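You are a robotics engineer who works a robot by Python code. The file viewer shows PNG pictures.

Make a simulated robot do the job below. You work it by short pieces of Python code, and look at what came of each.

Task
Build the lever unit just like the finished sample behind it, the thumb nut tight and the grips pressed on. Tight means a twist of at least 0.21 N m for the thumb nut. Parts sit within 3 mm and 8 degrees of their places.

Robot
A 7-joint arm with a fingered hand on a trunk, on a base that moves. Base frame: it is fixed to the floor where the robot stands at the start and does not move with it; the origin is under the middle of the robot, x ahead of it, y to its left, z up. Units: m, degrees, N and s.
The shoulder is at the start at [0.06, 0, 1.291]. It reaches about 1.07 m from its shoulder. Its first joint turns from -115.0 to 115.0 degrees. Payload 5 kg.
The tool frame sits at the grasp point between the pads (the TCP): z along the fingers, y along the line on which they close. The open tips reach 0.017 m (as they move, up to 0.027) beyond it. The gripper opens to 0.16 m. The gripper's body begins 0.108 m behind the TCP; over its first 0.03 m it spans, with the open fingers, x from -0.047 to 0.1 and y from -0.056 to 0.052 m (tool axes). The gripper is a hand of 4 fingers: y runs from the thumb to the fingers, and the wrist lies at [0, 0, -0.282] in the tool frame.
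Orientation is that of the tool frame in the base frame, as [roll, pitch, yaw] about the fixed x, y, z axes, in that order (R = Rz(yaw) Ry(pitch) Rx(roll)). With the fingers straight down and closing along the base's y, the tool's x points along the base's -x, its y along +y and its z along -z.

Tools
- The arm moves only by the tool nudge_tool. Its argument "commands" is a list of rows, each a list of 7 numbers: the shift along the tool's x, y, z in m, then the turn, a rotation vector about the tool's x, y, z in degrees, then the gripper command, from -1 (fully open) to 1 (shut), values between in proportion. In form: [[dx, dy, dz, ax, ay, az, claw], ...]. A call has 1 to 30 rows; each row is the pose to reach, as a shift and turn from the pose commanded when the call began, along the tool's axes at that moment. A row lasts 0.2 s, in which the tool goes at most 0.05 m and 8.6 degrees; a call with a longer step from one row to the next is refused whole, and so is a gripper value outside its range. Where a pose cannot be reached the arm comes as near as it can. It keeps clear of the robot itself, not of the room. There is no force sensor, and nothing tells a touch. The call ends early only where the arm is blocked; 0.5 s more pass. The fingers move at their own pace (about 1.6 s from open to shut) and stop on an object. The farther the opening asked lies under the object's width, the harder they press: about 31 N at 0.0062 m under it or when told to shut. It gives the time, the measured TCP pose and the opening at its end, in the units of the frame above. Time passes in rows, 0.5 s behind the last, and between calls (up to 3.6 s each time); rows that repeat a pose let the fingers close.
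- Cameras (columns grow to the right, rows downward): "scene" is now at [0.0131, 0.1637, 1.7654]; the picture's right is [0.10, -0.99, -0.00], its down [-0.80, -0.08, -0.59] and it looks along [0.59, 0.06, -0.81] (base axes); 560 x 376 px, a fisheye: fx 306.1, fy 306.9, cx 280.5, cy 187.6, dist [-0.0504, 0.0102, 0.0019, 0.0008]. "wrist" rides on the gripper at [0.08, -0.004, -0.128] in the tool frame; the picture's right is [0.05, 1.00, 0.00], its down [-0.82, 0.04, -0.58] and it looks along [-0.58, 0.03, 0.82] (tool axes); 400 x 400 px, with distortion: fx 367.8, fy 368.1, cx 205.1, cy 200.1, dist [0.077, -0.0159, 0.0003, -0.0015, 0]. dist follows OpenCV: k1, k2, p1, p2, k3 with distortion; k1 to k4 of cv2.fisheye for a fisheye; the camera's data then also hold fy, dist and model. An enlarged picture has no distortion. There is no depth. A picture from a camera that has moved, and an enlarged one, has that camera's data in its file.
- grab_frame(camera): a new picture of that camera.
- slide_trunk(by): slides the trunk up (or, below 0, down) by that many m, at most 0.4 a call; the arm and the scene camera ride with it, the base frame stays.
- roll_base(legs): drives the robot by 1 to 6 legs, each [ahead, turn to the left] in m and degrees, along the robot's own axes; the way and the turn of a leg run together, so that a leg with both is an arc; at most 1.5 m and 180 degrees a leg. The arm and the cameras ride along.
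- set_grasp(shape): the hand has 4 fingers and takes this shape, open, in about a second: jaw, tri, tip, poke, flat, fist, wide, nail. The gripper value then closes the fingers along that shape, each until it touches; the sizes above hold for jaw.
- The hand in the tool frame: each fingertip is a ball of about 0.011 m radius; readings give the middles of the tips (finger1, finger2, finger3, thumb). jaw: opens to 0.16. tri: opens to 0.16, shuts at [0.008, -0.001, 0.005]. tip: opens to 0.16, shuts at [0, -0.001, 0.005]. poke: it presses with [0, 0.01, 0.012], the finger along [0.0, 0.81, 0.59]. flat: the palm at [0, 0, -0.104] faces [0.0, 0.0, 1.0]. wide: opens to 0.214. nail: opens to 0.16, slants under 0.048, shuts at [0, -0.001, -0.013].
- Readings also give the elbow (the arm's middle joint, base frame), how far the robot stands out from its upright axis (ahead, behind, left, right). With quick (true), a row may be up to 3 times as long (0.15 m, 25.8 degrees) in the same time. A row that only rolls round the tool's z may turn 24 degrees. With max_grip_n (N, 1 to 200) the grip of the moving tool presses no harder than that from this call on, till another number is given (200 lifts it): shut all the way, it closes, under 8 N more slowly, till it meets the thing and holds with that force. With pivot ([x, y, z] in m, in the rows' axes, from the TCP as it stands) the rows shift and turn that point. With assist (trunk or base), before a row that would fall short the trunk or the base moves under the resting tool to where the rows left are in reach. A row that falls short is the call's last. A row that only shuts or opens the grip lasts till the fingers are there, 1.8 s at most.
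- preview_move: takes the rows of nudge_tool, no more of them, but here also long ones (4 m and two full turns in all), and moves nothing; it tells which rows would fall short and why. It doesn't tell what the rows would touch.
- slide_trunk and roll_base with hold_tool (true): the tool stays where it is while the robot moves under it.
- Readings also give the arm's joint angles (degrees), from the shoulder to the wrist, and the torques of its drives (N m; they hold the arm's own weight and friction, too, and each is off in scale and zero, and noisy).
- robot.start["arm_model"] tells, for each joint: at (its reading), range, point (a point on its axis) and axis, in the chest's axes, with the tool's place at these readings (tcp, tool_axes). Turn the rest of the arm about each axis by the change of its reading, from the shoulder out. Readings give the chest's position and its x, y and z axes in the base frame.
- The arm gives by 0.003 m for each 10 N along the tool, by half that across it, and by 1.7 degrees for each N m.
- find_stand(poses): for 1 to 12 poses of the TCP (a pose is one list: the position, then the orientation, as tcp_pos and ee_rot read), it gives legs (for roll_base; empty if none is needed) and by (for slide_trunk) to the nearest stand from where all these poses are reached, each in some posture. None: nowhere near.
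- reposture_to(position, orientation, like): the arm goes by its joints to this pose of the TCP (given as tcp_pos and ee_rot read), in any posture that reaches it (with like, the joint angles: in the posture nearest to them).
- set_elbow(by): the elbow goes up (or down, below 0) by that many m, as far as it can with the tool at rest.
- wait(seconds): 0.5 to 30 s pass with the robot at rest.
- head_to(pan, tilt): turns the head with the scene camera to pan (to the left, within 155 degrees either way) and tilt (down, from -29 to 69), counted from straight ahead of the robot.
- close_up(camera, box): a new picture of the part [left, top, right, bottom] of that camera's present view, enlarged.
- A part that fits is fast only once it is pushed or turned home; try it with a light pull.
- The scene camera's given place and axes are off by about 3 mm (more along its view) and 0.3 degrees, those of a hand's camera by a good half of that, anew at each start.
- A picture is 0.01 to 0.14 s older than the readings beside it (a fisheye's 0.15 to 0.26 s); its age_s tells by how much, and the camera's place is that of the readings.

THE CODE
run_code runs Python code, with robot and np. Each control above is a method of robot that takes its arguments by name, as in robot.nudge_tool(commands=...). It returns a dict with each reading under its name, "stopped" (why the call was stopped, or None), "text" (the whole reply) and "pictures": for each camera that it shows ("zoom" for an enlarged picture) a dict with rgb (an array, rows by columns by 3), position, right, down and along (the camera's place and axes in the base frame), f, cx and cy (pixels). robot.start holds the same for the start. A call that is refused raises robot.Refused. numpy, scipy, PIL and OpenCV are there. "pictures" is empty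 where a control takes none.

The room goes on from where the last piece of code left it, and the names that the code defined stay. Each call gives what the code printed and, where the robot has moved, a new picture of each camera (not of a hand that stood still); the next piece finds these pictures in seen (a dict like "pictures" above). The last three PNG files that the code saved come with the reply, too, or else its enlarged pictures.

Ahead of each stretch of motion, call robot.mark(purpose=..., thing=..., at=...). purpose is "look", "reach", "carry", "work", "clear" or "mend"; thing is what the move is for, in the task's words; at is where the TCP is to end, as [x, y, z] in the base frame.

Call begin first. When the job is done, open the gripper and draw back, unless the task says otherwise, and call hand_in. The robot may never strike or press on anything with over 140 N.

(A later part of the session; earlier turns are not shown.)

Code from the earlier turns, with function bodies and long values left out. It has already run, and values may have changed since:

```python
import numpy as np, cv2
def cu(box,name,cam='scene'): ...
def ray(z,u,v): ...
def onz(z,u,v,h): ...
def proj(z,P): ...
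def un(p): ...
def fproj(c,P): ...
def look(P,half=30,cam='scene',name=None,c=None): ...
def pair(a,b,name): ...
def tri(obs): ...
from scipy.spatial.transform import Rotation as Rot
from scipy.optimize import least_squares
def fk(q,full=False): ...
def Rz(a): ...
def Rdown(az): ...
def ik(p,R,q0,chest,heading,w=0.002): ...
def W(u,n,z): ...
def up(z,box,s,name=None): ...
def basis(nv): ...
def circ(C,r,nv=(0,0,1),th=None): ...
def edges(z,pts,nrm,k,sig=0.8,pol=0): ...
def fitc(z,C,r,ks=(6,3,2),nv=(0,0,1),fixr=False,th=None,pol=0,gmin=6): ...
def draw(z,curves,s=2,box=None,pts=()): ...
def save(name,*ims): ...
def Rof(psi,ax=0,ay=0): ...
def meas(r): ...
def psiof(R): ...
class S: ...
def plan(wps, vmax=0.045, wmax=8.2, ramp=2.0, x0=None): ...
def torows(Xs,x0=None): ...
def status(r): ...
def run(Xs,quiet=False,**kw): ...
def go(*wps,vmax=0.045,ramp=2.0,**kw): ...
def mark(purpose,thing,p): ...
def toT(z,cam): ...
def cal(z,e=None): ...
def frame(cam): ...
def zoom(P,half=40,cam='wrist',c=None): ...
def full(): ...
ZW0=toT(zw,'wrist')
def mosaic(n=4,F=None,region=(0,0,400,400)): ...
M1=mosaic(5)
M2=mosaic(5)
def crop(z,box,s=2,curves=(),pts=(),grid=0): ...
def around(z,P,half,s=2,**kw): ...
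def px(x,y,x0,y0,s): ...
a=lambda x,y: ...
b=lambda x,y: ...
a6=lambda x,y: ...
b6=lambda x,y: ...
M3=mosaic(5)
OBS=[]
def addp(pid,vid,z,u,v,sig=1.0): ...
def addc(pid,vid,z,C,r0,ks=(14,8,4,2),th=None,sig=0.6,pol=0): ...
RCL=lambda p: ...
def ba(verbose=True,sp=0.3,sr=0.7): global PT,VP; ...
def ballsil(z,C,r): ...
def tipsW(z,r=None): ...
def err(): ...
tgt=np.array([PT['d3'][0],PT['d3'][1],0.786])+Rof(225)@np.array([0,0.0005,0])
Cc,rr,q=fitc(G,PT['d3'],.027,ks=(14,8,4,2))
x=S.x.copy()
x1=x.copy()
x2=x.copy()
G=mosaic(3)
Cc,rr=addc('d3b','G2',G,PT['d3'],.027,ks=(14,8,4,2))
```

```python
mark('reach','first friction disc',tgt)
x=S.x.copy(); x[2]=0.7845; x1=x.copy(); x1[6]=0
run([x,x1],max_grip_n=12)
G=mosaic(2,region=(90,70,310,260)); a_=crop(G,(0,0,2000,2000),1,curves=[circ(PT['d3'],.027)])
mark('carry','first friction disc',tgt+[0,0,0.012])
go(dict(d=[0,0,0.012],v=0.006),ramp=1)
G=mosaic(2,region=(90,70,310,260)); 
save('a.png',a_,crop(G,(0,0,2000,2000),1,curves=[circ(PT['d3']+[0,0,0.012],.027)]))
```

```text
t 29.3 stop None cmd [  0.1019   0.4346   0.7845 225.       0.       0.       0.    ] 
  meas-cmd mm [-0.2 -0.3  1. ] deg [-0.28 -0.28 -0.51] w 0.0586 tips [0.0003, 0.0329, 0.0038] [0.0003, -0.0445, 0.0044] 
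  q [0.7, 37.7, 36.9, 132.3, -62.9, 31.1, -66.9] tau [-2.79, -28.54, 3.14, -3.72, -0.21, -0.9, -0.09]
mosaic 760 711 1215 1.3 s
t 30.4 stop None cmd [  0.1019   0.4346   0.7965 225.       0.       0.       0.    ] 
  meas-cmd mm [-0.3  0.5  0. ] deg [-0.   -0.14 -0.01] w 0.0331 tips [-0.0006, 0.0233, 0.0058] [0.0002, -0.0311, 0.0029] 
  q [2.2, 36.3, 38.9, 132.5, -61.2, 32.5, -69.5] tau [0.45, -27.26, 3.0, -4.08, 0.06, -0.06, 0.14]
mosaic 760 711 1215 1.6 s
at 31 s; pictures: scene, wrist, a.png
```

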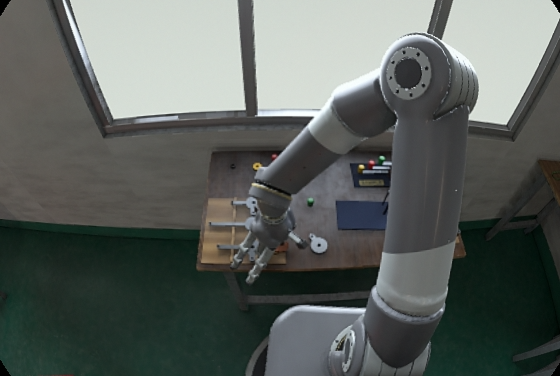

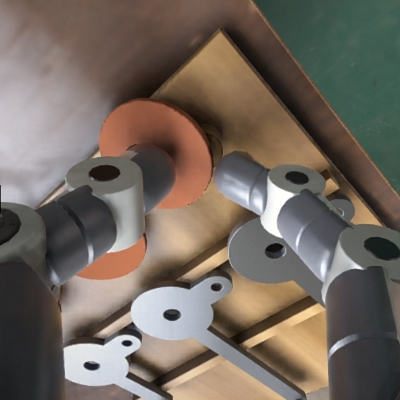

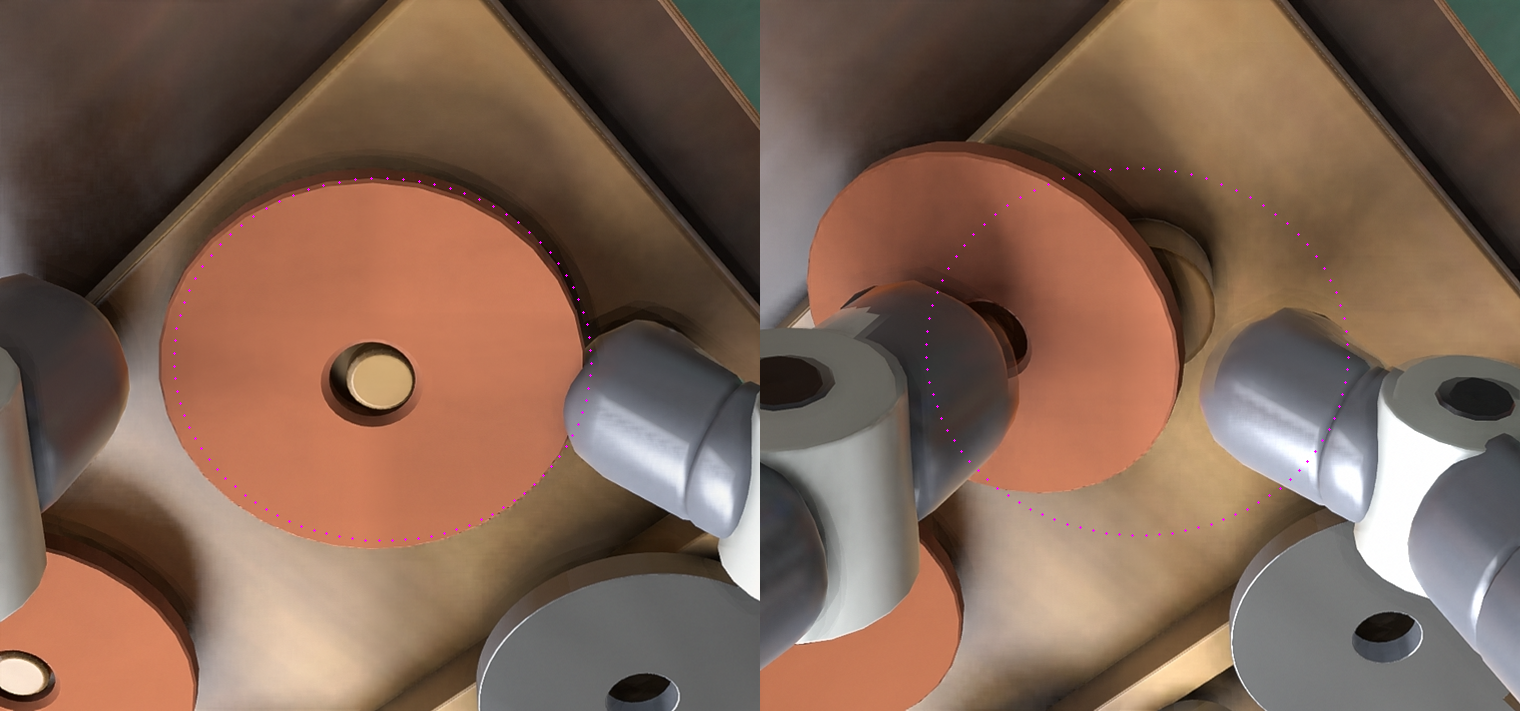

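```python
G=mosaic(4); save('a.png',crop(G,(0,100,2000,1100),0.9))
zc=zoom([0.11,0.45,0.79],25,'scene'); save('b.png',draw(zc,[],2))
for x,l in S.log[-5:]: print(l['text'])
```

```text
mosaic 1428 1443 1328 5.9 s
t: 25.6
tcp_pos: [0.4041, 0.1903, 0.7859]
ee_rot: [179.9, -0.2, -96.7]
width: 0.0684
shape: tip
fingertips: [[0.0296, 0.1232, -0.0148], [0.0004, 0.0449, 0.0061], [-0.0297, 0.1235, -0.016], [0.0, -0.0474, 0.0037]]
joint angles: [0.7, 37.8, 37.3, 132.2, -62.8, 31.3, -67.5]
joint torques: [0.43, -26.68, 2.48, -4.44, -0.08, -0.13, 0.19]
elbow: [0.4559, -0.0043, 1.4066]
joints allow a turn about the tool's z of: [360.0, -110.0]
trunk travel left (down, up): [-0.73, 0.26]
robot x, y, heading: [0.19, -0.191, 31.6]
stands out: [0.461, 0.302, 0.345, 0.345]
chest position: [0.191, -0.1901, 1.1208]
chest axes: [[0.8509, 0.5254, 0.0002], [-0.5254, 0.8509, 0.0001], [-0.0001, -0.0002, 1.0]]
head pan, tilt: [5.7, 53.7]
t: 26.5
tcp_pos: [0.4055, 0.1896, 0.7856]
ee_rot: [-179.7, 0.0, -96.9]
width: 0.0517
shape: tip
fingertips: [[0.0306, 0.114, -0.0062], [0.0007, 0.0335, 0.0052], [-0.0293, 0.1139, -0.0067], [-0.0001, -0.0383, 0.0034]]
joint angles: [0.4, 37.5, 36.8, 132.4, -63.2, 31.0, -66.7]
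joint torques: [-0.97, -26.93, 2.72, -2.87, 0.02, 0.01, 0.17]
elbow: [0.4529, -0.0044, 1.409]
joints allow a turn about the tool's z of: [360.0, -110.0]
trunk travel left (down, up): [-0.73, 0.26]
robot x, y, heading: [0.19, -0.191, 31.6]
stands out: [0.459, 0.302, 0.345, 0.345]
chest position: [0.1911, -0.1899, 1.1206]
chest axes: [[0.8509, 0.5253, 0.0], [-0.5253, 0.8509, -0.0001], [-0.0001, 0.0, 1.0]]
head pan, tilt: [5.7, 53.7]
t: 28.4
tcp_pos: [0.4046, 0.188, 0.7843]
ee_rot: [179.7, -0.1, -97.3]
width: 0.0603
shape: tip
fingertips: [[0.0302, 0.1188, -0.0093], [0.0001, 0.0344, 0.0042], [-0.0303, 0.1176, -0.0094], [-0.0001, -0.0458, 0.0037]]
joint angles: [1.0, 38.1, 36.9, 132.2, -62.8, 30.8, -67.2]
joint torques: [-1.18, -23.84, 2.36, -3.49, -0.24, -0.95, -0.14]
elbow: [0.4567, -0.0056, 1.4071]
joints allow a turn about the tool's z of: [360.0, -110.0]
trunk travel left (down, up): [-0.73, 0.26]
robot x, y, heading: [0.19, -0.191, 31.6]
stands out: [0.461, 0.302, 0.345, 0.345]
chest position: [0.1913, -0.1905, 1.1207]
chest axes: [[0.851, 0.5252, 0.0002], [-0.5252, 0.851, 0.0005], [0.0001, -0.0006, 1.0]]
head pan, tilt: [5.7, 53.7]
t: 29.3
tcp_pos: [0.4045, 0.1881, 0.7855]
ee_rot: [180.0, -0.4, -97.4]
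width: 0.0586
shape: tip
fingertips: [[0.0301, 0.0997, 0.0033], [0.0003, 0.0329, 0.0038], [-0.0299, 0.1004, 0.0017], [0.0003, -0.0445, 0.0044]]
joint angles: [0.7, 37.7, 36.9, 132.3, -62.9, 31.1, -66.9]
joint torques: [-2.79, -28.54, 3.14, -3.72, -0.21, -0.9, -0.09]
elbow: [0.4521, 0.0003, 1.4064]
joints allow a turn about the tool's z of: [360.0, -110.0]
trunk travel left (down, up): [-0.73, 0.26]
robot x, y, heading: [0.19, -0.191, 31.6]
stands out: [0.461, 0.302, 0.345, 0.345]
chest position: [0.1912, -0.19, 1.1206]
chest axes: [[0.8509, 0.5254, 0.0], [-0.5254, 0.8509, 0.0001], [0.0, -0.0001, 1.0]]
head pan, tilt: [5.7, 53.7]
t: 30.4
tcp_pos: [0.4051, 0.1886, 0.7965]
ee_rot: [-179.9, -0.1, -96.9]
width: 0.0331
shape: tip
fingertips: [[0.0296, 0.1214, -0.0119], [-0.0006, 0.0233, 0.0058], [-0.0301, 0.1212, -0.0101], [0.0002, -0.0311, 0.0029]]
joint angles: [2.2, 36.3, 38.9, 132.5, -61.2, 32.5, -69.5]
joint torques: [0.45, -27.26, 3.0, -4.08, 0.06, -0.06, 0.14]
elbow: [0.4517, -0.0115, 1.4149]
joints allow a turn about the tool's z of: [360.0, -110.0]
trunk travel left (down, up): [-0.73, 0.26]
robot x, y, heading: [0.19, -0.191, 31.6]
stands out: [0.456, 0.302, 0.345, 0.345]
chest position: [0.1913, -0.1898, 1.1207]
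chest axes: [[0.8508, 0.5254, -0.0002], [-0.5254, 0.8508, -0.0001], [0.0001, 0.0002, 1.0]]
head pan, tilt: [5.7, 53.7]
at 31 s; pictures: a.png, b.png
```

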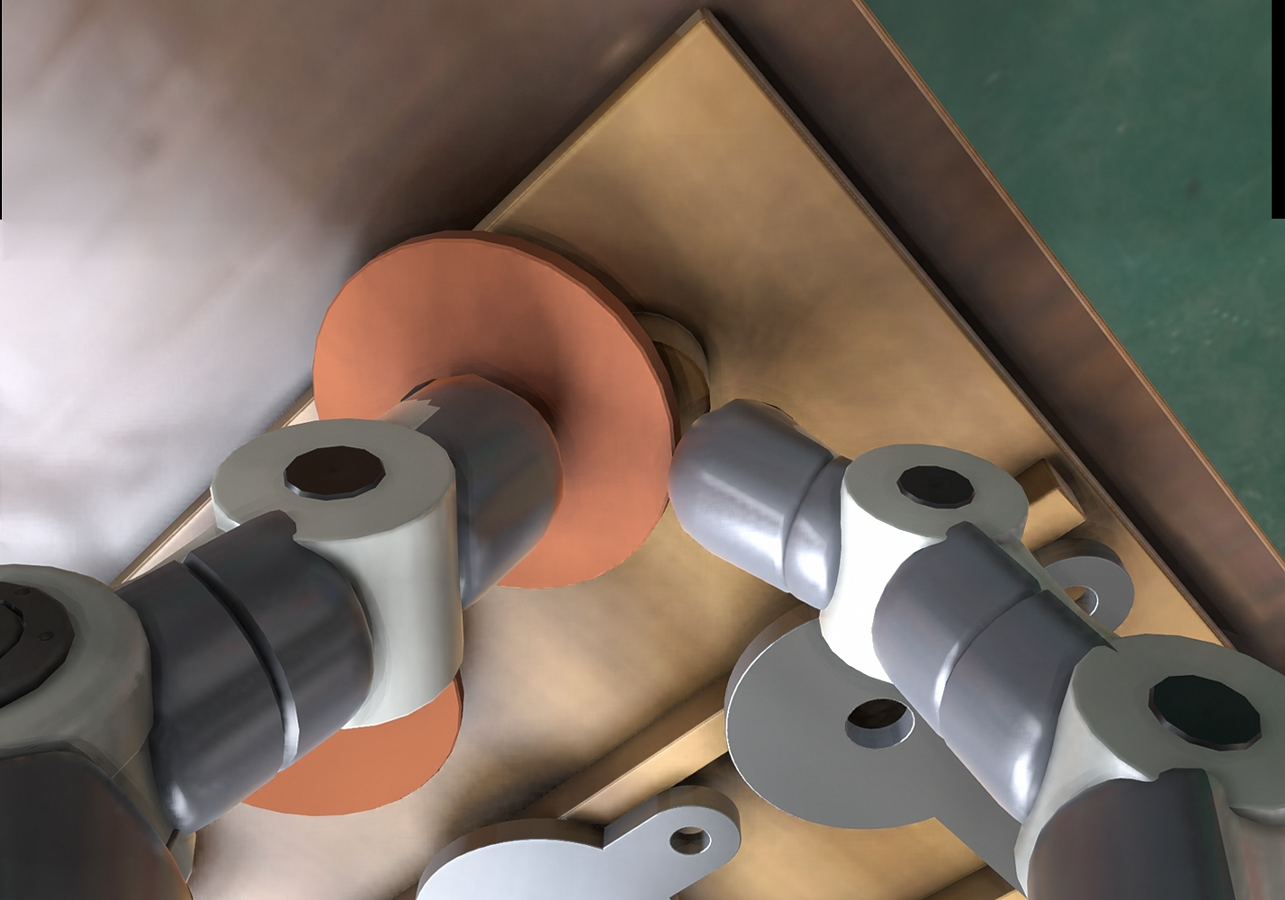

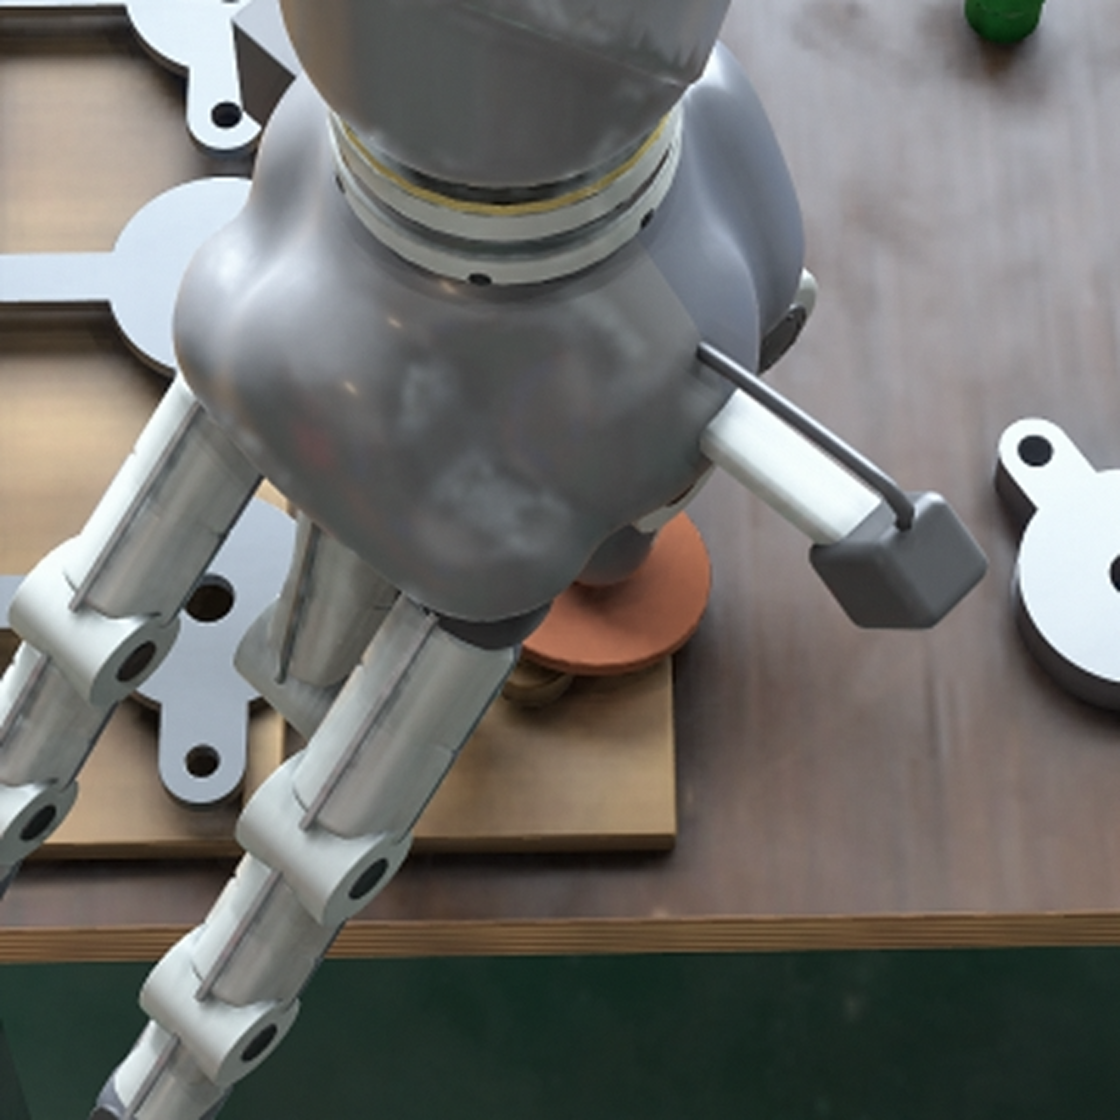

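```python
def fit5(zs_,C,nv,r,ks=(12,6,3,2),gmin=8):
    C=np.array(C,float); nv=np.array(nv,float)/np.linalg.norm(nv); th=np.linspace(0,2*np.pi,160,endpoint=False)
    for k in ks:
        a,b,nv=basis(nv); D=[]
        for z in zs_:
            p=proj(z,circ(C,r,nv,th)); t=proj(z,circ(C,r,nv,th+.01))-p; nr=np.c_[t[:,1],-t[:,0]]; nr/=np.linalg.norm(nr,axis=1)[:,None]
            e,g=edges(z,p,nr,k); D.append((z,e,nr,g>gmin))
        ring=r*(np.outer(np.cos(th),a)+np.outer(np.sin(th),b))
        def f(x):
            P=C+x[:3]*1e-3+Rot.from_rotvec((a*x[3]+b*x[4])*0.02).apply(ring)
            return np.concatenate([((proj(z,P)-e)*nr).sum(1)[m] for z,e,nr,m in D]+[x*0.05])
        s=least_squares(f,np.zeros(5),loss='cauchy',f_scale=max(0.5,k/8))
        C=C+s.x[:3]*1e-3; nv=Rot.from_rotvec((a*s.x[3]+b*s.x[4])*0.02).apply(nv)
    return C,nv,float(np.mean(np.abs(s.fun)<1))
def fit5pts(obs,C,nv,r):
    def f(x):
        n_=np.array([x[3],x[4],1.]); n_/=np.linalg.norm(n_); out=[]
        for z,u,v in obs:
            d=ray(z,u,v); P=z['position']+d*((x[:3]-z['position'])@n_)/(d@n_); out.append((np.linalg.norm(P-x[:3])-r)*1e3)
        return out
    s=least_squares(f,np.r_[C,nv[0]/nv[2],nv[1]/nv[2]],x_scale=[.001]*3+[.03]*2); n_=np.array([s.x[3],s.x[4],1.])
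    return s.x[:3],n_/np.linalg.norm(n_),np.round(s.fun,2)
ob=[(G,*px(x,y,0,100,.9)) for x,y in [(314,370),(330,300),(400,245),(470,237),(560,268),(635,335),(672,440),(660,515),(600,575),(540,587)]]+[(zc,*px(x,y,0,0,2)) for x,y in [(709,580),(690,525),(690,632),(620,667),(545,657)]]
Cd,nd,e=fit5pts(ob,[0.12,0.45,0.778],[0.2,0.2,1],.027); print(Cd,nd,e)
Cd,nd,q=fit5([G],Cd,nd,.027,ks=(5,3,2)); print(Cd,nd,q,np.degrees(np.arccos(nd[2])),np.degrees(np.arctan2(nd[1],nd[0])))
save('a.png',around(G,Cd,300,1.6,curves=[circ(Cd,.027,nd)]),around(zc,Cd,150,3,curves=[circ(Cd,.027,nd)]))
def totool(z,u,v,x=0):
    d=z['Rt'].T@ray(z,u,v); o=z['Rt'].T@(z['position']-z['tcp']); return o+d*(x-o[0])/d[0]
for nm,(x,y,xx) in dict(fbelly=(670,480,0),fapex=(735,400,0),fdip=(935,485,.012),fpip=(1203,711,.013),tbelly=(563,470,0),tapex=(470,376,0),tdip=(335,472,.015),tnail=(420,385,0)).items(): print(nm,totool(G,*px(x,y,0,100,.9),xx))
```

```text
[0.1142 0.452  0.7786] [0.2112 0.194  0.958 ] [ 0.22  0.6   0.24  0.15 -0.    0.22 -0.11  0.14  0.26 -0.09 -0.16 -0.39
 -0.29 -0.27  0.12]
[0.1146 0.4515 0.7801] [0.1931 0.2022 0.9601] 0.9831932773109243 16.23594690155848 46.327021845989684
fbelly [0.     0.0044 0.0006]
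fapex [0.     0.0141 0.0236]
fdip [ 0.012   0.0327 -0.0178]
fpip [ 0.013   0.0483 -0.0547]
tbelly [ 0.     -0.0094  0.0019]
tapex [ 0.     -0.0245  0.0273]
tdip [ 0.015  -0.0311 -0.0255]
tnail [ 0.     -0.0311  0.0237]
at 31 s; pictures: a.png
```

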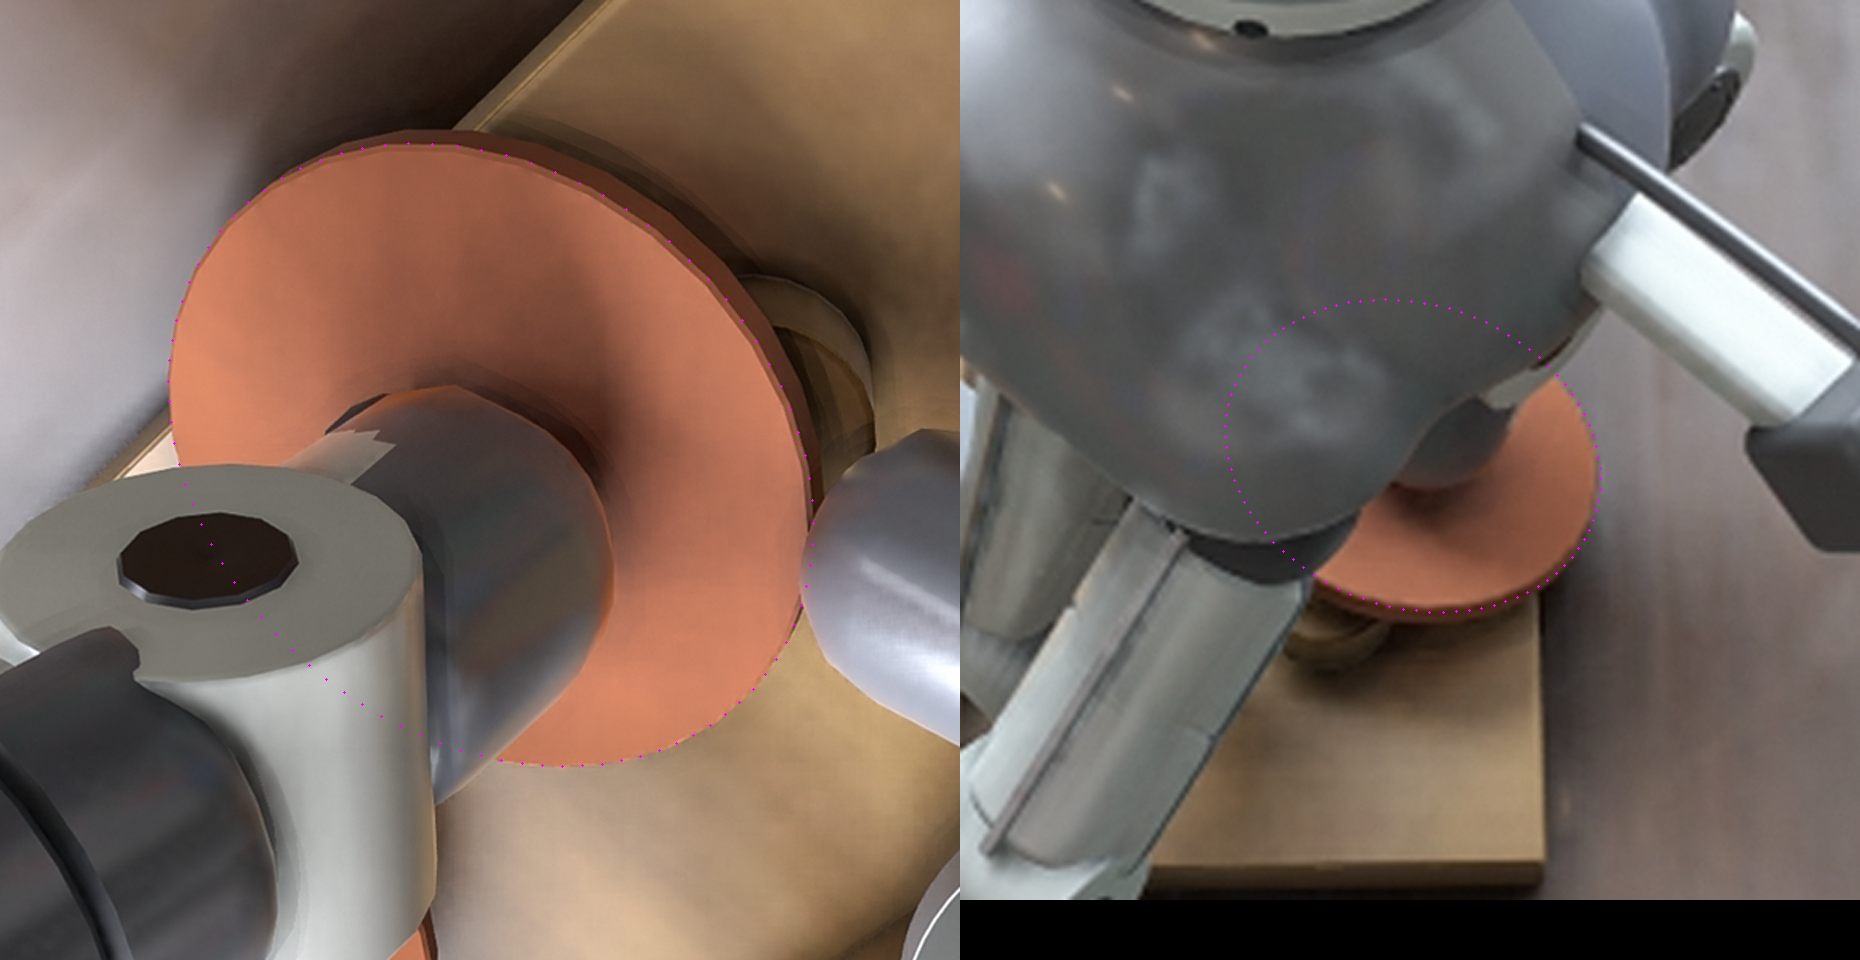

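```python
def tilt_for(psi,nv):
    s=least_squares(lambda x:(Rof(psi,x[0],x[1])[:,2]+nv),[0,0]); return s.x
def bellies(z,tb,fb):
    t=totool(z,*tb); f=totool(z,*fb); return t,f,(t+f)/2,f[1]-t[1]
print(bellies(M3,(305/.6,455/.6),(727/.6,470/.6)))
ax_,ay_=tilt_for(162,nd); print(ax_,ay_)
Rg=Rof(162,ax_,ay_)
tg=Cd+nd*0.002+Rg@np.array([0,0.0015,0])
for nm,t in dict(f=(0,.044,.006),t=(0,-.047,.004),s1=(.03,.122,-.012),s3=(-.03,.122,-.012)).items(): print(nm,tg+Rg@np.array(t))
mark('mend','first friction disc',tg+nd*0.03)
x=S.x.copy(); x[6]=0.016; x[2]+=0.004; x1=x.copy(); x1[2]+=0.008
X=np.vstack([x,x1,plan([dict(p=tg+nd*0.032,psi=162,ax=ax_,ay=ay_,w=0.066)],x0=x1)])
print(len(X)); run(X)
G=mosaic(4); C2,n2,q=fit5([G],Cd,nd,.027,ks=(20,10,5,3,2)); print(C2,n2,q)
save('a.png',crop(G,(0,0,2000,1100),0.9,curves=[circ(Cd,.027,nd)]))
```

```text
(array([ 0.    , -0.0324,  0.0008]), array([0.    , 0.0333, 0.0019]), array([0.    , 0.0005, 0.0013]), np.float64(0.0656968312304276))
-6.957290454330232 14.706146986159162
f [0.0713 0.466  0.7816]
t [0.1567 0.4358 0.7729]
s1 [-0.0071  0.4682  0.8156]
s3 [0.0108 0.5234 0.8004]
12
t 33.9 stop None cmd [  0.1197   0.4589   0.8129 162.      -6.9573  14.7061   0.066 ] 
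  meas-cmd mm [-1.5 -0.1 -0.9] deg [ 0.21 -0.02  0.08] w 0.0648 tips [0.0006, 0.0429, 0.0055] [-0.0002, -0.0453, 0.004] 
  q [16.4, 40.7, 41.6, 124.0, -32.4, 40.0, -48.9] tau [0.5, -29.71, 4.45, -4.24, 0.23, 0.02, 0.02]
mosaic 1428 1443 1328 5.6 s
[0.1145 0.4523 0.7811] [0.1256 0.2528 0.9593] 0.9936708860759493
at 34 s; pictures: scene, wrist, a.png
```

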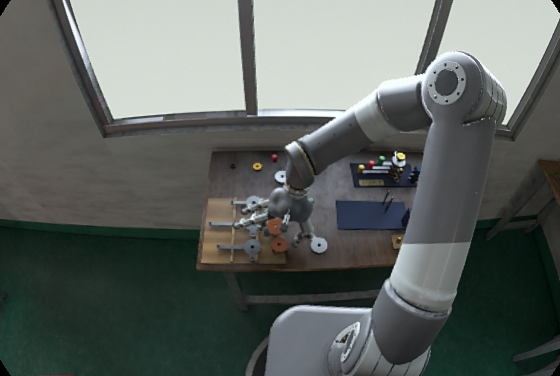

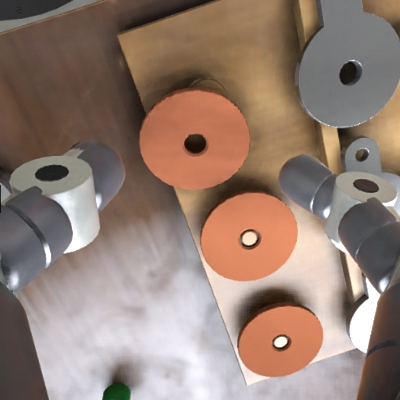

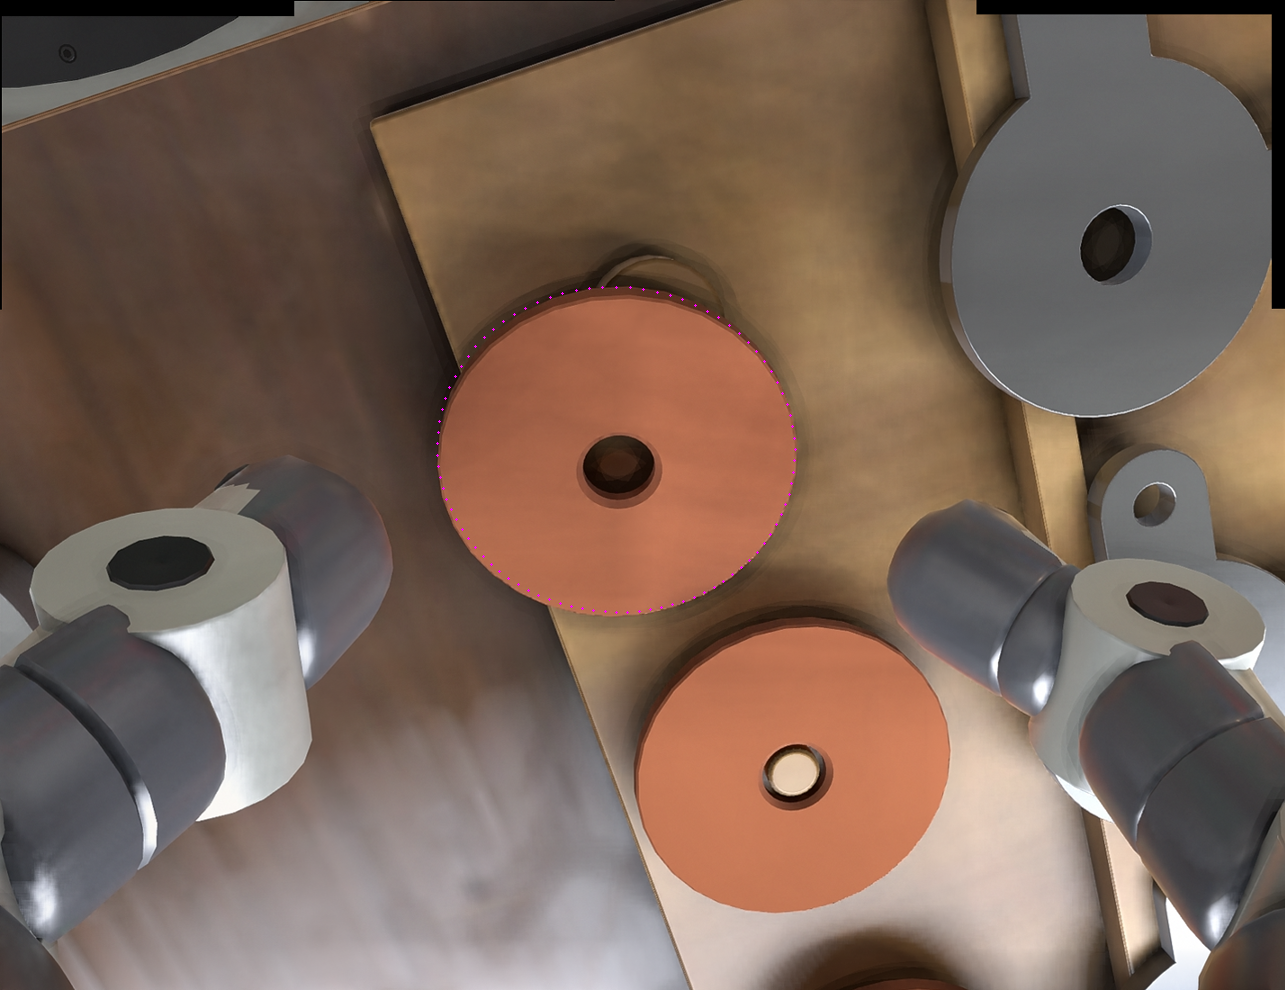

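```python
for k,C,r0 in (('d2',PT['d2']+[0,0,.002],.027),('lm',PT['lm'],.025)): addc(k,'G3',G,C,r0,ks=(10,6,3,2))
addp('tray','G3',G,*px(372,124,0,0,.9),1.5); addp('tray','M3',M3,*px(480,20,620,0,1.5),1.5); addp('tray','M1',M1,*px(639,1024,0,0,.6),2)
ba(False); print({k:PT[k] for k in ('shaft','guide','d2','d3','ll','lm','tray')})
Cd,nd,q=fit5([G],C2,n2,.027,ks=(5,3,2)); print(Cd,nd)
print(bellies(G,px(392,560,0,0,.9),px(888,582,0,0,.9)))
ax_,ay_=tilt_for(162,nd); Rg=Rof(162,ax_,ay_); print(ax_,ay_)
tg=Cd+nd*0.0035
print('finger mid',tg+Rg@np.array([0,.043,.0055]))
```

```text
d2 G3 [0.1014 0.513  0.7797] 0.02717 0.74
lm G3 [0.0337 0.4433 0.7813] 0.02534 0.62
wrist [ 1.9  -0.89 -0.05  1.05 -0.04 -0.53] [0.39 0.74 1.13 1.32 1.17 1.11] 
scene [ 0.87  2.25  2.16 -3.05  3.83 -7.56] [1.75 2.17 1.27 2.29 1.87 0.78] 
R {'disc': np.float64(26.97), 'hub': np.float64(24.96), 'nut': np.float64(14.49)}
{'shaft': array([0.4572, 0.5576, 0.8658]), 'guide': array([0.4585, 0.5927, 0.8469]), 'd2': array([0.1012, 0.5122, 0.7786]), 'd3': array([0.1019, 0.4352, 0.7793]), 'll': array([0.0336, 0.5206, 0.7809]), 'lm': array([0.0347, 0.4428, 0.7812]), 'tray': array([0.1325, 0.3965, 0.7678])}
[0.1145 0.4522 0.7803] [0.1252 0.2521 0.9596]
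(array([ 0.    , -0.0311,  0.0021]), array([0.    , 0.0335, 0.0021]), array([0.    , 0.0012, 0.0021]), np.float64(0.0645261232495502))
-2.3615780543017246 16.184744756345598
finger mid [0.0735 0.4654 0.7801]
at 34 s; pictures: none, as the robot has not moved
```

```python
mark('mend','first friction disc',tg)
go(dict(p=tg-[-.0005,0,0.0005],ax=ax_,ay=ay_,v=0.012))
def inhand(z,C): return z['Rt'].T@(C-z['tcp'])
G=mosaic(2,region=(80,70,320,260)); C2,n2,q=fit5([G],Cd,nd,.027,ks=(10,5,3,2)); print(C2,n2,q,inhand(G,C2),G['Rt'].T@n2)
save('a.png',crop(G,(0,0,2000,1100),1.3,curves=[circ(Cd,.027,nd)]))
```

```text
t 35.1 stop None cmd [  0.1154   0.4531   0.7832 162.      -2.3616  16.1847   0.066 ] 
  meas-cmd mm [-1.5  2.6  2.1] deg [ 0.06  0.22 -0.07] w 0.0649 tips [0.0006, 0.0429, 0.0055] [-0.0002, -0.0453, 0.004] 
  q [9.9, 44.6, 37.1, 120.8, -35.2, 42.4, -46.2] tau [-0.25, -28.76, 2.27, -3.2, 0.14, 0.19, 0.06]
mosaic 763 688 1124 1.3 s
[0.1147 0.4527 0.779 ] [0.1126 0.2016 0.973 ] 0.9078014184397163 [ 0.0007 -0.002   0.0066] [ 0.0539  0.0005 -0.9985]
at 35 s; pictures: scene, wrist, a.png
```

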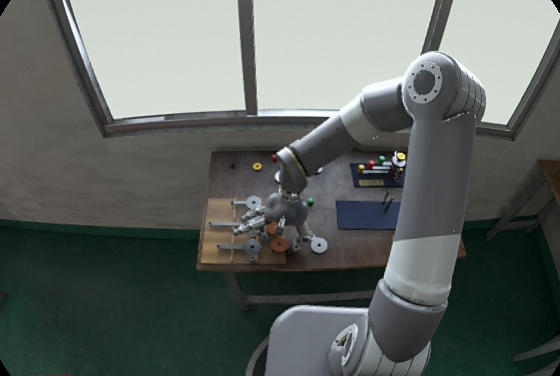

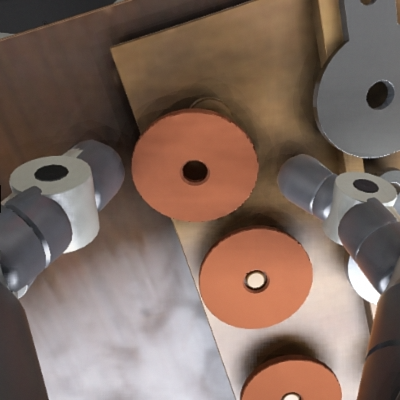

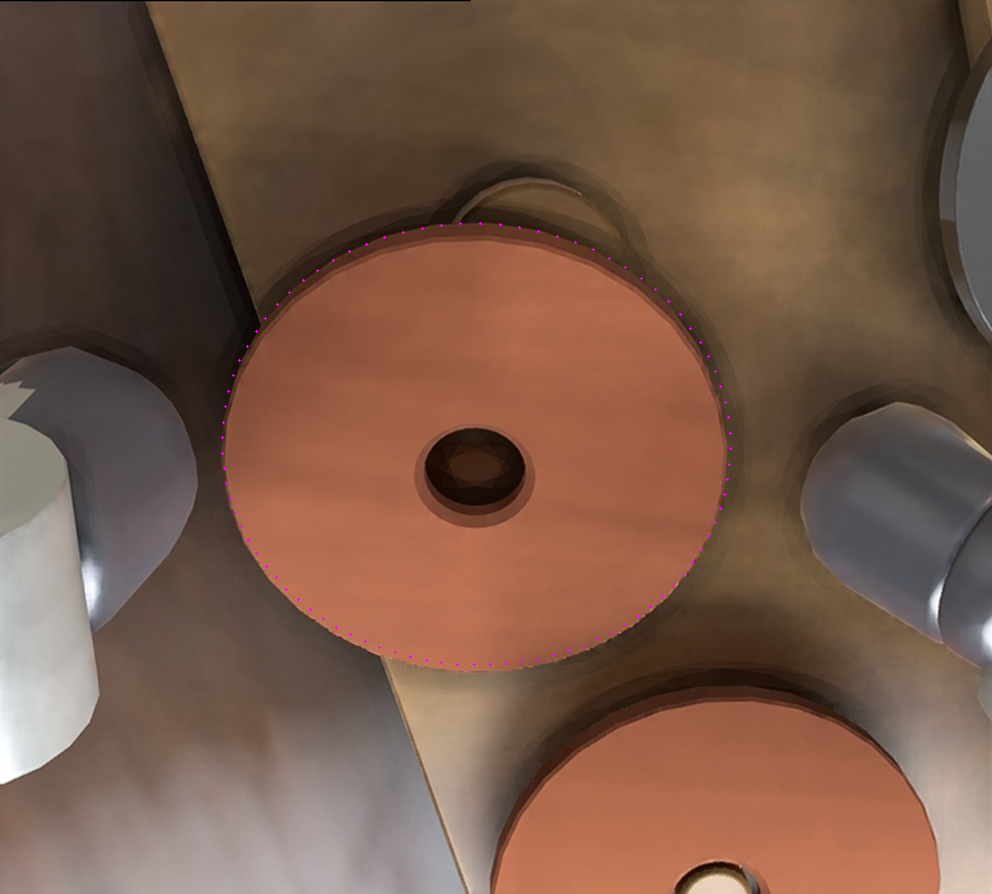

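```python
ms=[(z['Rt'].T@(z['raw'][0]-z['tcp']), z['Rt'].T@z['raw'][1]) for z in (M1,M2,M3,G,ZW0)]
for m in ms: print(m[0], Rot.from_matrix(m[1]@ms[0][1].T).as_rotvec(degrees=True))
r_=robot.grab_frame(camera='wrist'); print(r_.keys()); print(r_['text'])
c=frame('wrist'); print(c['Rt'].T@(c['raw'][0]-c['tcp']))
```

```text
[ 0.0787 -0.006  -0.1296] [-0.  0.  0.]
[ 0.0818 -0.003  -0.129 ] [-0.0728 -0.0651 -0.0258]
[ 0.0774 -0.004  -0.1277] [ 0.0141  0.1945 -0.019 ]
[ 0.0805 -0.0037 -0.1297] [-0.0337  0.0015  0.0593]
[ 0.0804 -0.0028 -0.1298] [-0.0529 -0.0412  0.0212]
dict_keys(['stopped', 'text', 'taken', 'pictures'])
taken
[ 0.0805 -0.0037 -0.1297]
at 35 s; pictures: none, as the robot has not moved
```

```python
MR=Rot.from_matrix([m[1] for m in ms]).mean().as_matrix(); MP=np.array([0.08,-0.004,-0.128])
print(MR.T)
def camtcp(z):
    U,_,Vt=np.linalg.svd(z['raw'][1]); R=U@Vt@MR.T
    return z['raw'][0]-R@MP,R
seenv={}
for o in OBS:
    if o[2]['cam']=='wrist': seenv[o[1]]=o[2]
seenv['now']=G
for k,z in seenv.items():
    p,R=camtcp(z); print(k,'cam-cmd',((p-z['cmd'][:3])*1e3).round(1),'read-cmd',((z['tcp']-z['cmd'][:3])*1e3).round(1),Rot.from_matrix(R@Rof(*z['cmd'][3:6]).T).as_rotvec(degrees=True).round(2))
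w0=robot.start['pictures']['wrist']; print(w0['position'],w0['right'],w0['down'],w0['along'])
```

```text
[[ 0.0511  0.9987 -0.0011]
 [-0.8149  0.041  -0.5781]
 [-0.5773  0.0305  0.8159]]
M1 cam-cmd [-1.4  1.   0.8] read-cmd [-0.1 -1.  -0.8] [ 0.13 -0.08  0.2 ]
M2 cam-cmd [-3.   0.1  1.3] read-cmd [-1.1 -0.5  0.2] [-0.22 -0.16  0.03]
M3 cam-cmd [-0.5  1.4  0.7] read-cmd [ 0.9 -0.2  1.3] [-0.09 -0.3   0.02]
W0 cam-cmd [-1.3 -0.1  1.9] read-cmd [0. 0. 0.] [ 0.06  0.02 -0.01]
G1 cam-cmd [-0.9 -0.1  1.8] read-cmd [-0.8  0.4  1.2] [-0.13 -0.14  0.1 ]
G3 cam-cmd [-1.3  0.2  2.2] read-cmd [-1.5 -0.1 -0.9] [ 0.13 -0.09  0.09]
now cam-cmd [-1.6  2.6  3.9] read-cmd [-1.5  2.6  2.1] [ 0.07  0.21 -0.13]
[ 0.0598 -0.4682  1.2312] [-0.0498  0.9988 -0.0002] [0.8159 0.0408 0.5767] [ 0.5761  0.0285 -0.8169]
at 35 s; pictures: none, as the robot has not moved
```

```python
_toT=toT
def toT(z,cam):
    z=_toT(z,cam)
    if cam=='wrist': z['tcp'],z['Rt']=camtcp(z)
    return z
def pose():
    c=frame('wrist'); return c['tcp'],c['Rt']
def err(): return pose()[0]-S.x[:3]
def status(r):
    p,R=pose(); e=Rot.from_matrix(R@Rof(*S.x[3:6]).T).as_rotvec(degrees=True)
    print('t',r['t'],'stop',r['stopped'],'cmd',S.x,'\n  cam-cmd mm',((p-S.x[:3])*1e3).round(1),'read-cmd',((meas(r)[0]-S.x[:3])*1e3).round(1),'deg',e.round(2),'w',r['width'],'tips',r['fingertips'][1],r['fingertips'][3],'\n  q',r['joint angles'],'tau',r['joint torques'])
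G=mosaic(4)
for k,C,r0 in (('d2',PT['d2'],.027),('lm',PT['lm'],.025)): print(k,PT[k],fitc(G,C,r0,ks=(14,6,3,2)))
C2,n2,q=fit5([G],C2,n2,.027,ks=(5,3,2)); print(C2,n2,q,inhand(G,C2))
save('a.png',crop(G,(0,0,2000,1500),0.8,curves=[circ(C2,.027,n2),circ(PT['d2'],.027),circ(PT['lm'],.025)],pts=[PT['tray']]))
```

```text
mosaic 1428 1443 1328 5.3 s
d2 [0.1012 0.5122 0.7786] (array([0.1022, 0.514 , 0.7786]), np.float64(0.027171639355468007), 0.7499999999999999)
lm [0.0347 0.4428 0.7812] (array([0.0351, 0.4443, 0.7812]), np.float64(0.025215727658720533), 0.475)
[0.1147 0.4527 0.7789] [0.1182 0.1999 0.9726] 0.9448818897637795 [ 0.0002 -0.0022  0.0084]
at 35 s; pictures: a.png
```

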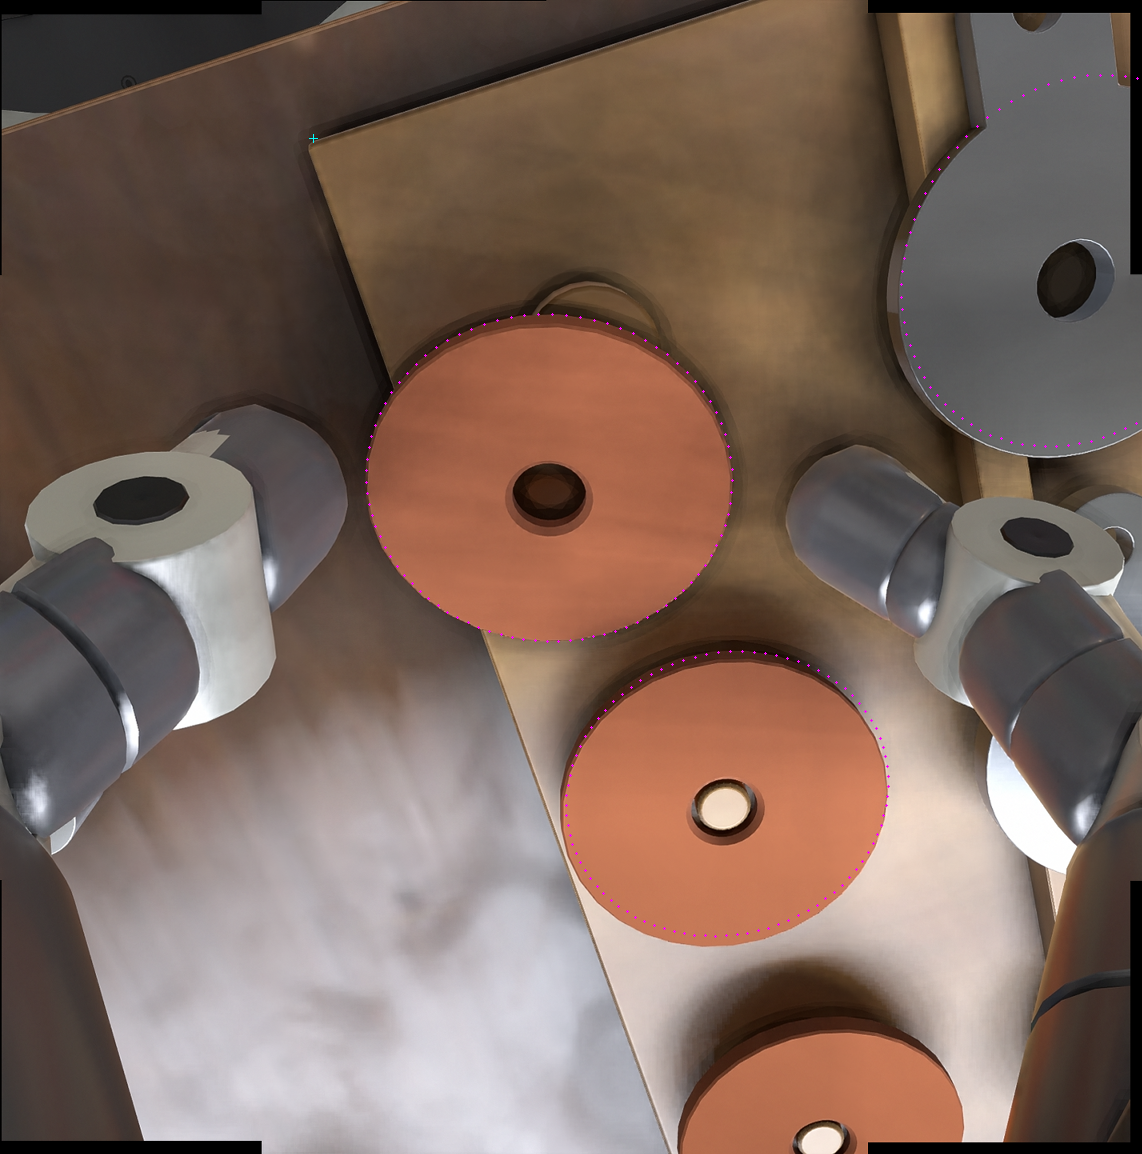

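```python
for k,C,r0 in (('d2',PT['d2'],.027),('lm',PT['lm'],.025)): addc(k,'G4',G,C,r0,ks=(14,6,3,2),sig=1.0)
addp('tray','G4',G,*px(311,146,0,0,.8),1.5)
views={id(o[2]):o[2] for o in OBS if o[2]['cam']=='wrist'}
for z in views.values():
    z.setdefault('raw0',z['raw'])
def setraw(z,mode):
    z.setdefault('raw0',z['raw'])
    if mode=='cam': z['raw']=z['raw0']
    else:
        R=Rof(*z['cmd'][3:6]); z['raw']=(z['cmd'][:3]+R@MP,R@MR)
        if mode=='mix':
            U,_,Vt=np.linalg.svd(z['raw'][1]+z['raw0'][1]); z['raw']=(z['raw'][0],U@Vt)
for mode in ('cam','cmd'):
    for z in views.values(): setraw(z,mode)
    print('=====',mode); ba(False,sp=1.0,sr=2.5)
    for v in VP: print(v,VP[v].round(2))
    print({k:PT[k] for k in ('shaft','d2','d3','ll','lm','tray')})
```

```text
d2 G4 [0.1022 0.514  0.7786] 0.02717 0.75
lm G4 [0.0351 0.4443 0.7812] 0.02522 0.47
===== cam
wrist [ 1.96 -0.95 -0.35  1.11  0.02  0.78] [0.68 0.98 1.33 1.7  1.76 1.81] 
scene [ 0.31  2.2   0.93 -2.62  4.52 -6.8 ] [2.07 2.31 1.61 2.44 2.19 1.6 ] 
R {'disc': np.float64(26.97), 'hub': np.float64(24.98), 'nut': np.float64(14.52)}
G1 [-0.5   0.77 -0.42 -0.03  1.86 -0.94]
G3 [ 0.22 -0.42  1.54  0.44 -0.14  0.06]
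G4 [ 0.54 -1.21  0.46  1.38  0.6  -1.16]
M1 [ 0.11 -0.63 -0.4   0.29 -0.93 -0.85]
M2 [ 0.1   0.97 -0.63 -1.17 -0.51  1.55]
M3 [ 0.18  0.3  -0.67 -0.9  -0.4   2.07]
W0 [-0.05 -0.17  0.25  0.76 -0.35 -0.03]
{'shaft': array([0.4578, 0.5578, 0.8659]), 'd2': array([0.1011, 0.5122, 0.779 ]), 'd3': array([0.1018, 0.4351, 0.78  ]), 'll': array([0.0336, 0.5208, 0.7815]), 'lm': array([0.0345, 0.4429, 0.7818]), 'tray': array([0.1321, 0.3964, 0.7671])}
===== cmd
wrist [ 2.01 -1.02 -1.51  1.77 -0.71 -0.82] [0.68 1.02 1.42 1.74 1.78 1.82] 
scene [ 2.1   4.13  0.09 -2.14  4.25 -6.53] [2.09 2.41 1.64 2.52 2.21 1.62] 
R {'disc': np.float64(26.98), 'hub': np.float64(24.99), 'nut': np.float64(14.51)}
G1 [ 0.08  0.26 -0.68  0.3   3.13 -1.46]
G3 [ 0.01 -0.6   1.12 -0.02 -0.21 -1.33]
G4 [ 1.28  0.93 -0.75  0.26  1.13  1.81]
M1 [ 0.38 -0.9   0.29  1.09  0.22 -2.83]
M2 [-0.22  0.22 -1.06 -1.44 -2.44  0.62]
M3 [-0.38 -0.2   0.32  0.5  -1.01  1.83]
W0 [-0.36 -0.07  0.22  0.46 -1.11  0.55]
{'shaft': array([0.4597, 0.5565, 0.8649]), 'd2': array([0.1025, 0.5109, 0.7779]), 'd3': array([0.1033, 0.4338, 0.7789]), 'll': array([0.035 , 0.5195, 0.7806]), 'lm': array([0.036 , 0.4416, 0.7807]), 'tray': array([0.1337, 0.3951, 0.7662])}
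at 35 s; pictures: none, as the robot has not moved
```

```python
OFF=np.array([-0.0014,0.0010,0.0018])
S.x[:3]+=OFF
for z in views.values(): z['cmd']=z['cmd'].copy(); z['cmd'][:3]+=OFF
def mixraw(z):
    z.setdefault('raw0',z['raw']); R=Rof(*z['cmd'][3:6]); U,_,Vt=np.linalg.svd(R@MR+z['raw0'][1]); Rc=U@Vt
    p0,_=camtcp({'raw':z['raw0']}); p=0.5*(p0+z['cmd'][:3]) if np.linalg.norm(p0-z['cmd'][:3])<0.004 else p0
    z['Rt']=Rc@MR.T; z['tcp']=p; z['raw']=(p+z['Rt']@MP,Rc); return cal(z)
for z in views.values(): mixraw(z)
def toT(z,cam):
    z=_toT(z,cam)
    return mixraw(z) if cam=='wrist' else z
def pose():
    return camtcp(_toT(robot.grab_frame(camera='wrist')['pictures']['wrist'],'wrist'))
ba(False,sp=0.5,sr=1.5)
for v in VP: print(v,VP[v].round(2))
print({k:PT[k] for k in ('shaft','guide','d2','d3','ll','lm','tray')})
Rg=Rof(*S.x[3:6]); x=S.x.copy(); x[:3]+=Rg@np.array([0,-0.0022,0.003]); x[5]=15
x1=x.copy(); x1[6]=0.047
mark('mend','first friction disc',x)
run([x,x,x1],max_grip_n=12)
def handview(): return mosaic(2,region=(80,70,320,260))
G=handview(); C2,n2,q=fit5([G],C2,n2,.027,ks=(14,8,5,3,2)); print(C2,n2,q,inhand(G,C2),G['Rt'].T@n2)
save('a.png',crop(G,(0,0,2000,1100),1.3,curves=[circ(C2,.027,n2)]))
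```

```text
wrist [ 2.04 -1.14 -0.68  1.53 -0.7  -0.75] [0.48 0.79 1.19 1.44 1.42 1.42] 
scene [ 0.91  2.8   0.93 -2.09  4.03 -6.99] [1.86 2.23 1.34 2.35 1.99 1.08] 
R {'disc': np.float64(26.96), 'hub': np.float64(24.97), 'nut': np.float64(14.52)}
G1 [-0.12  0.34 -0.43 -0.21  1.58 -1.24]
G3 [-0.06 -0.36  1.29  0.26 -0.35 -0.6 ]
G4 [ 0.7  -0.07 -0.12  0.42  0.89  0.24]
M1 [ 0.06 -0.4   0.18  0.87  0.33 -1.15]
M2 [-0.13  0.49 -0.49 -1.33 -1.25  0.89]
M3 [-0.1  -0.03 -0.15 -0.01 -0.94  1.56]
W0 [-0.07 -0.04  0.08  0.3  -0.36  0.16]
{'shaft': array([0.4578, 0.5576, 0.8661]), 'guide': array([0.4592, 0.5927, 0.8471]), 'd2': array([0.1013, 0.512 , 0.7791]), 'd3': array([0.102, 0.435, 0.78 ]), 'll': array([0.0338, 0.5205, 0.7816]), 'lm': array([0.0348, 0.4427, 0.7818]), 'tray': array([0.1324, 0.3962, 0.7675])}
t 37.6 stop None cmd [  0.1157   0.4526   0.782  162.      -2.3616  15.       0.047 ] 
  cam-cmd mm [-2.6  2.5  3.4] read-cmd [-0.6  1.4  1.7] deg [ 0.61  1.01 -0.11] w 0.05 tips [0.0, 0.039, 0.0047] [-0.0007, -0.0291, 0.003] 
  q [10.0, 43.7, 37.0, 122.4, -35.3, 39.5, -44.9] tau [1.69, -27.04, 1.25, -1.33, -0.16, 1.08, 0.25]
mosaic 763 688 1124 1.5 s
[0.1089 0.4546 0.7819] [0.1383 0.2095 0.968 ] 0.9090909090909091 [0.0009 0.0036 0.004 ] [ 0.0145 -0.0156 -0.9998]
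at 38 s; pictures: scene, wrist, a.png
```

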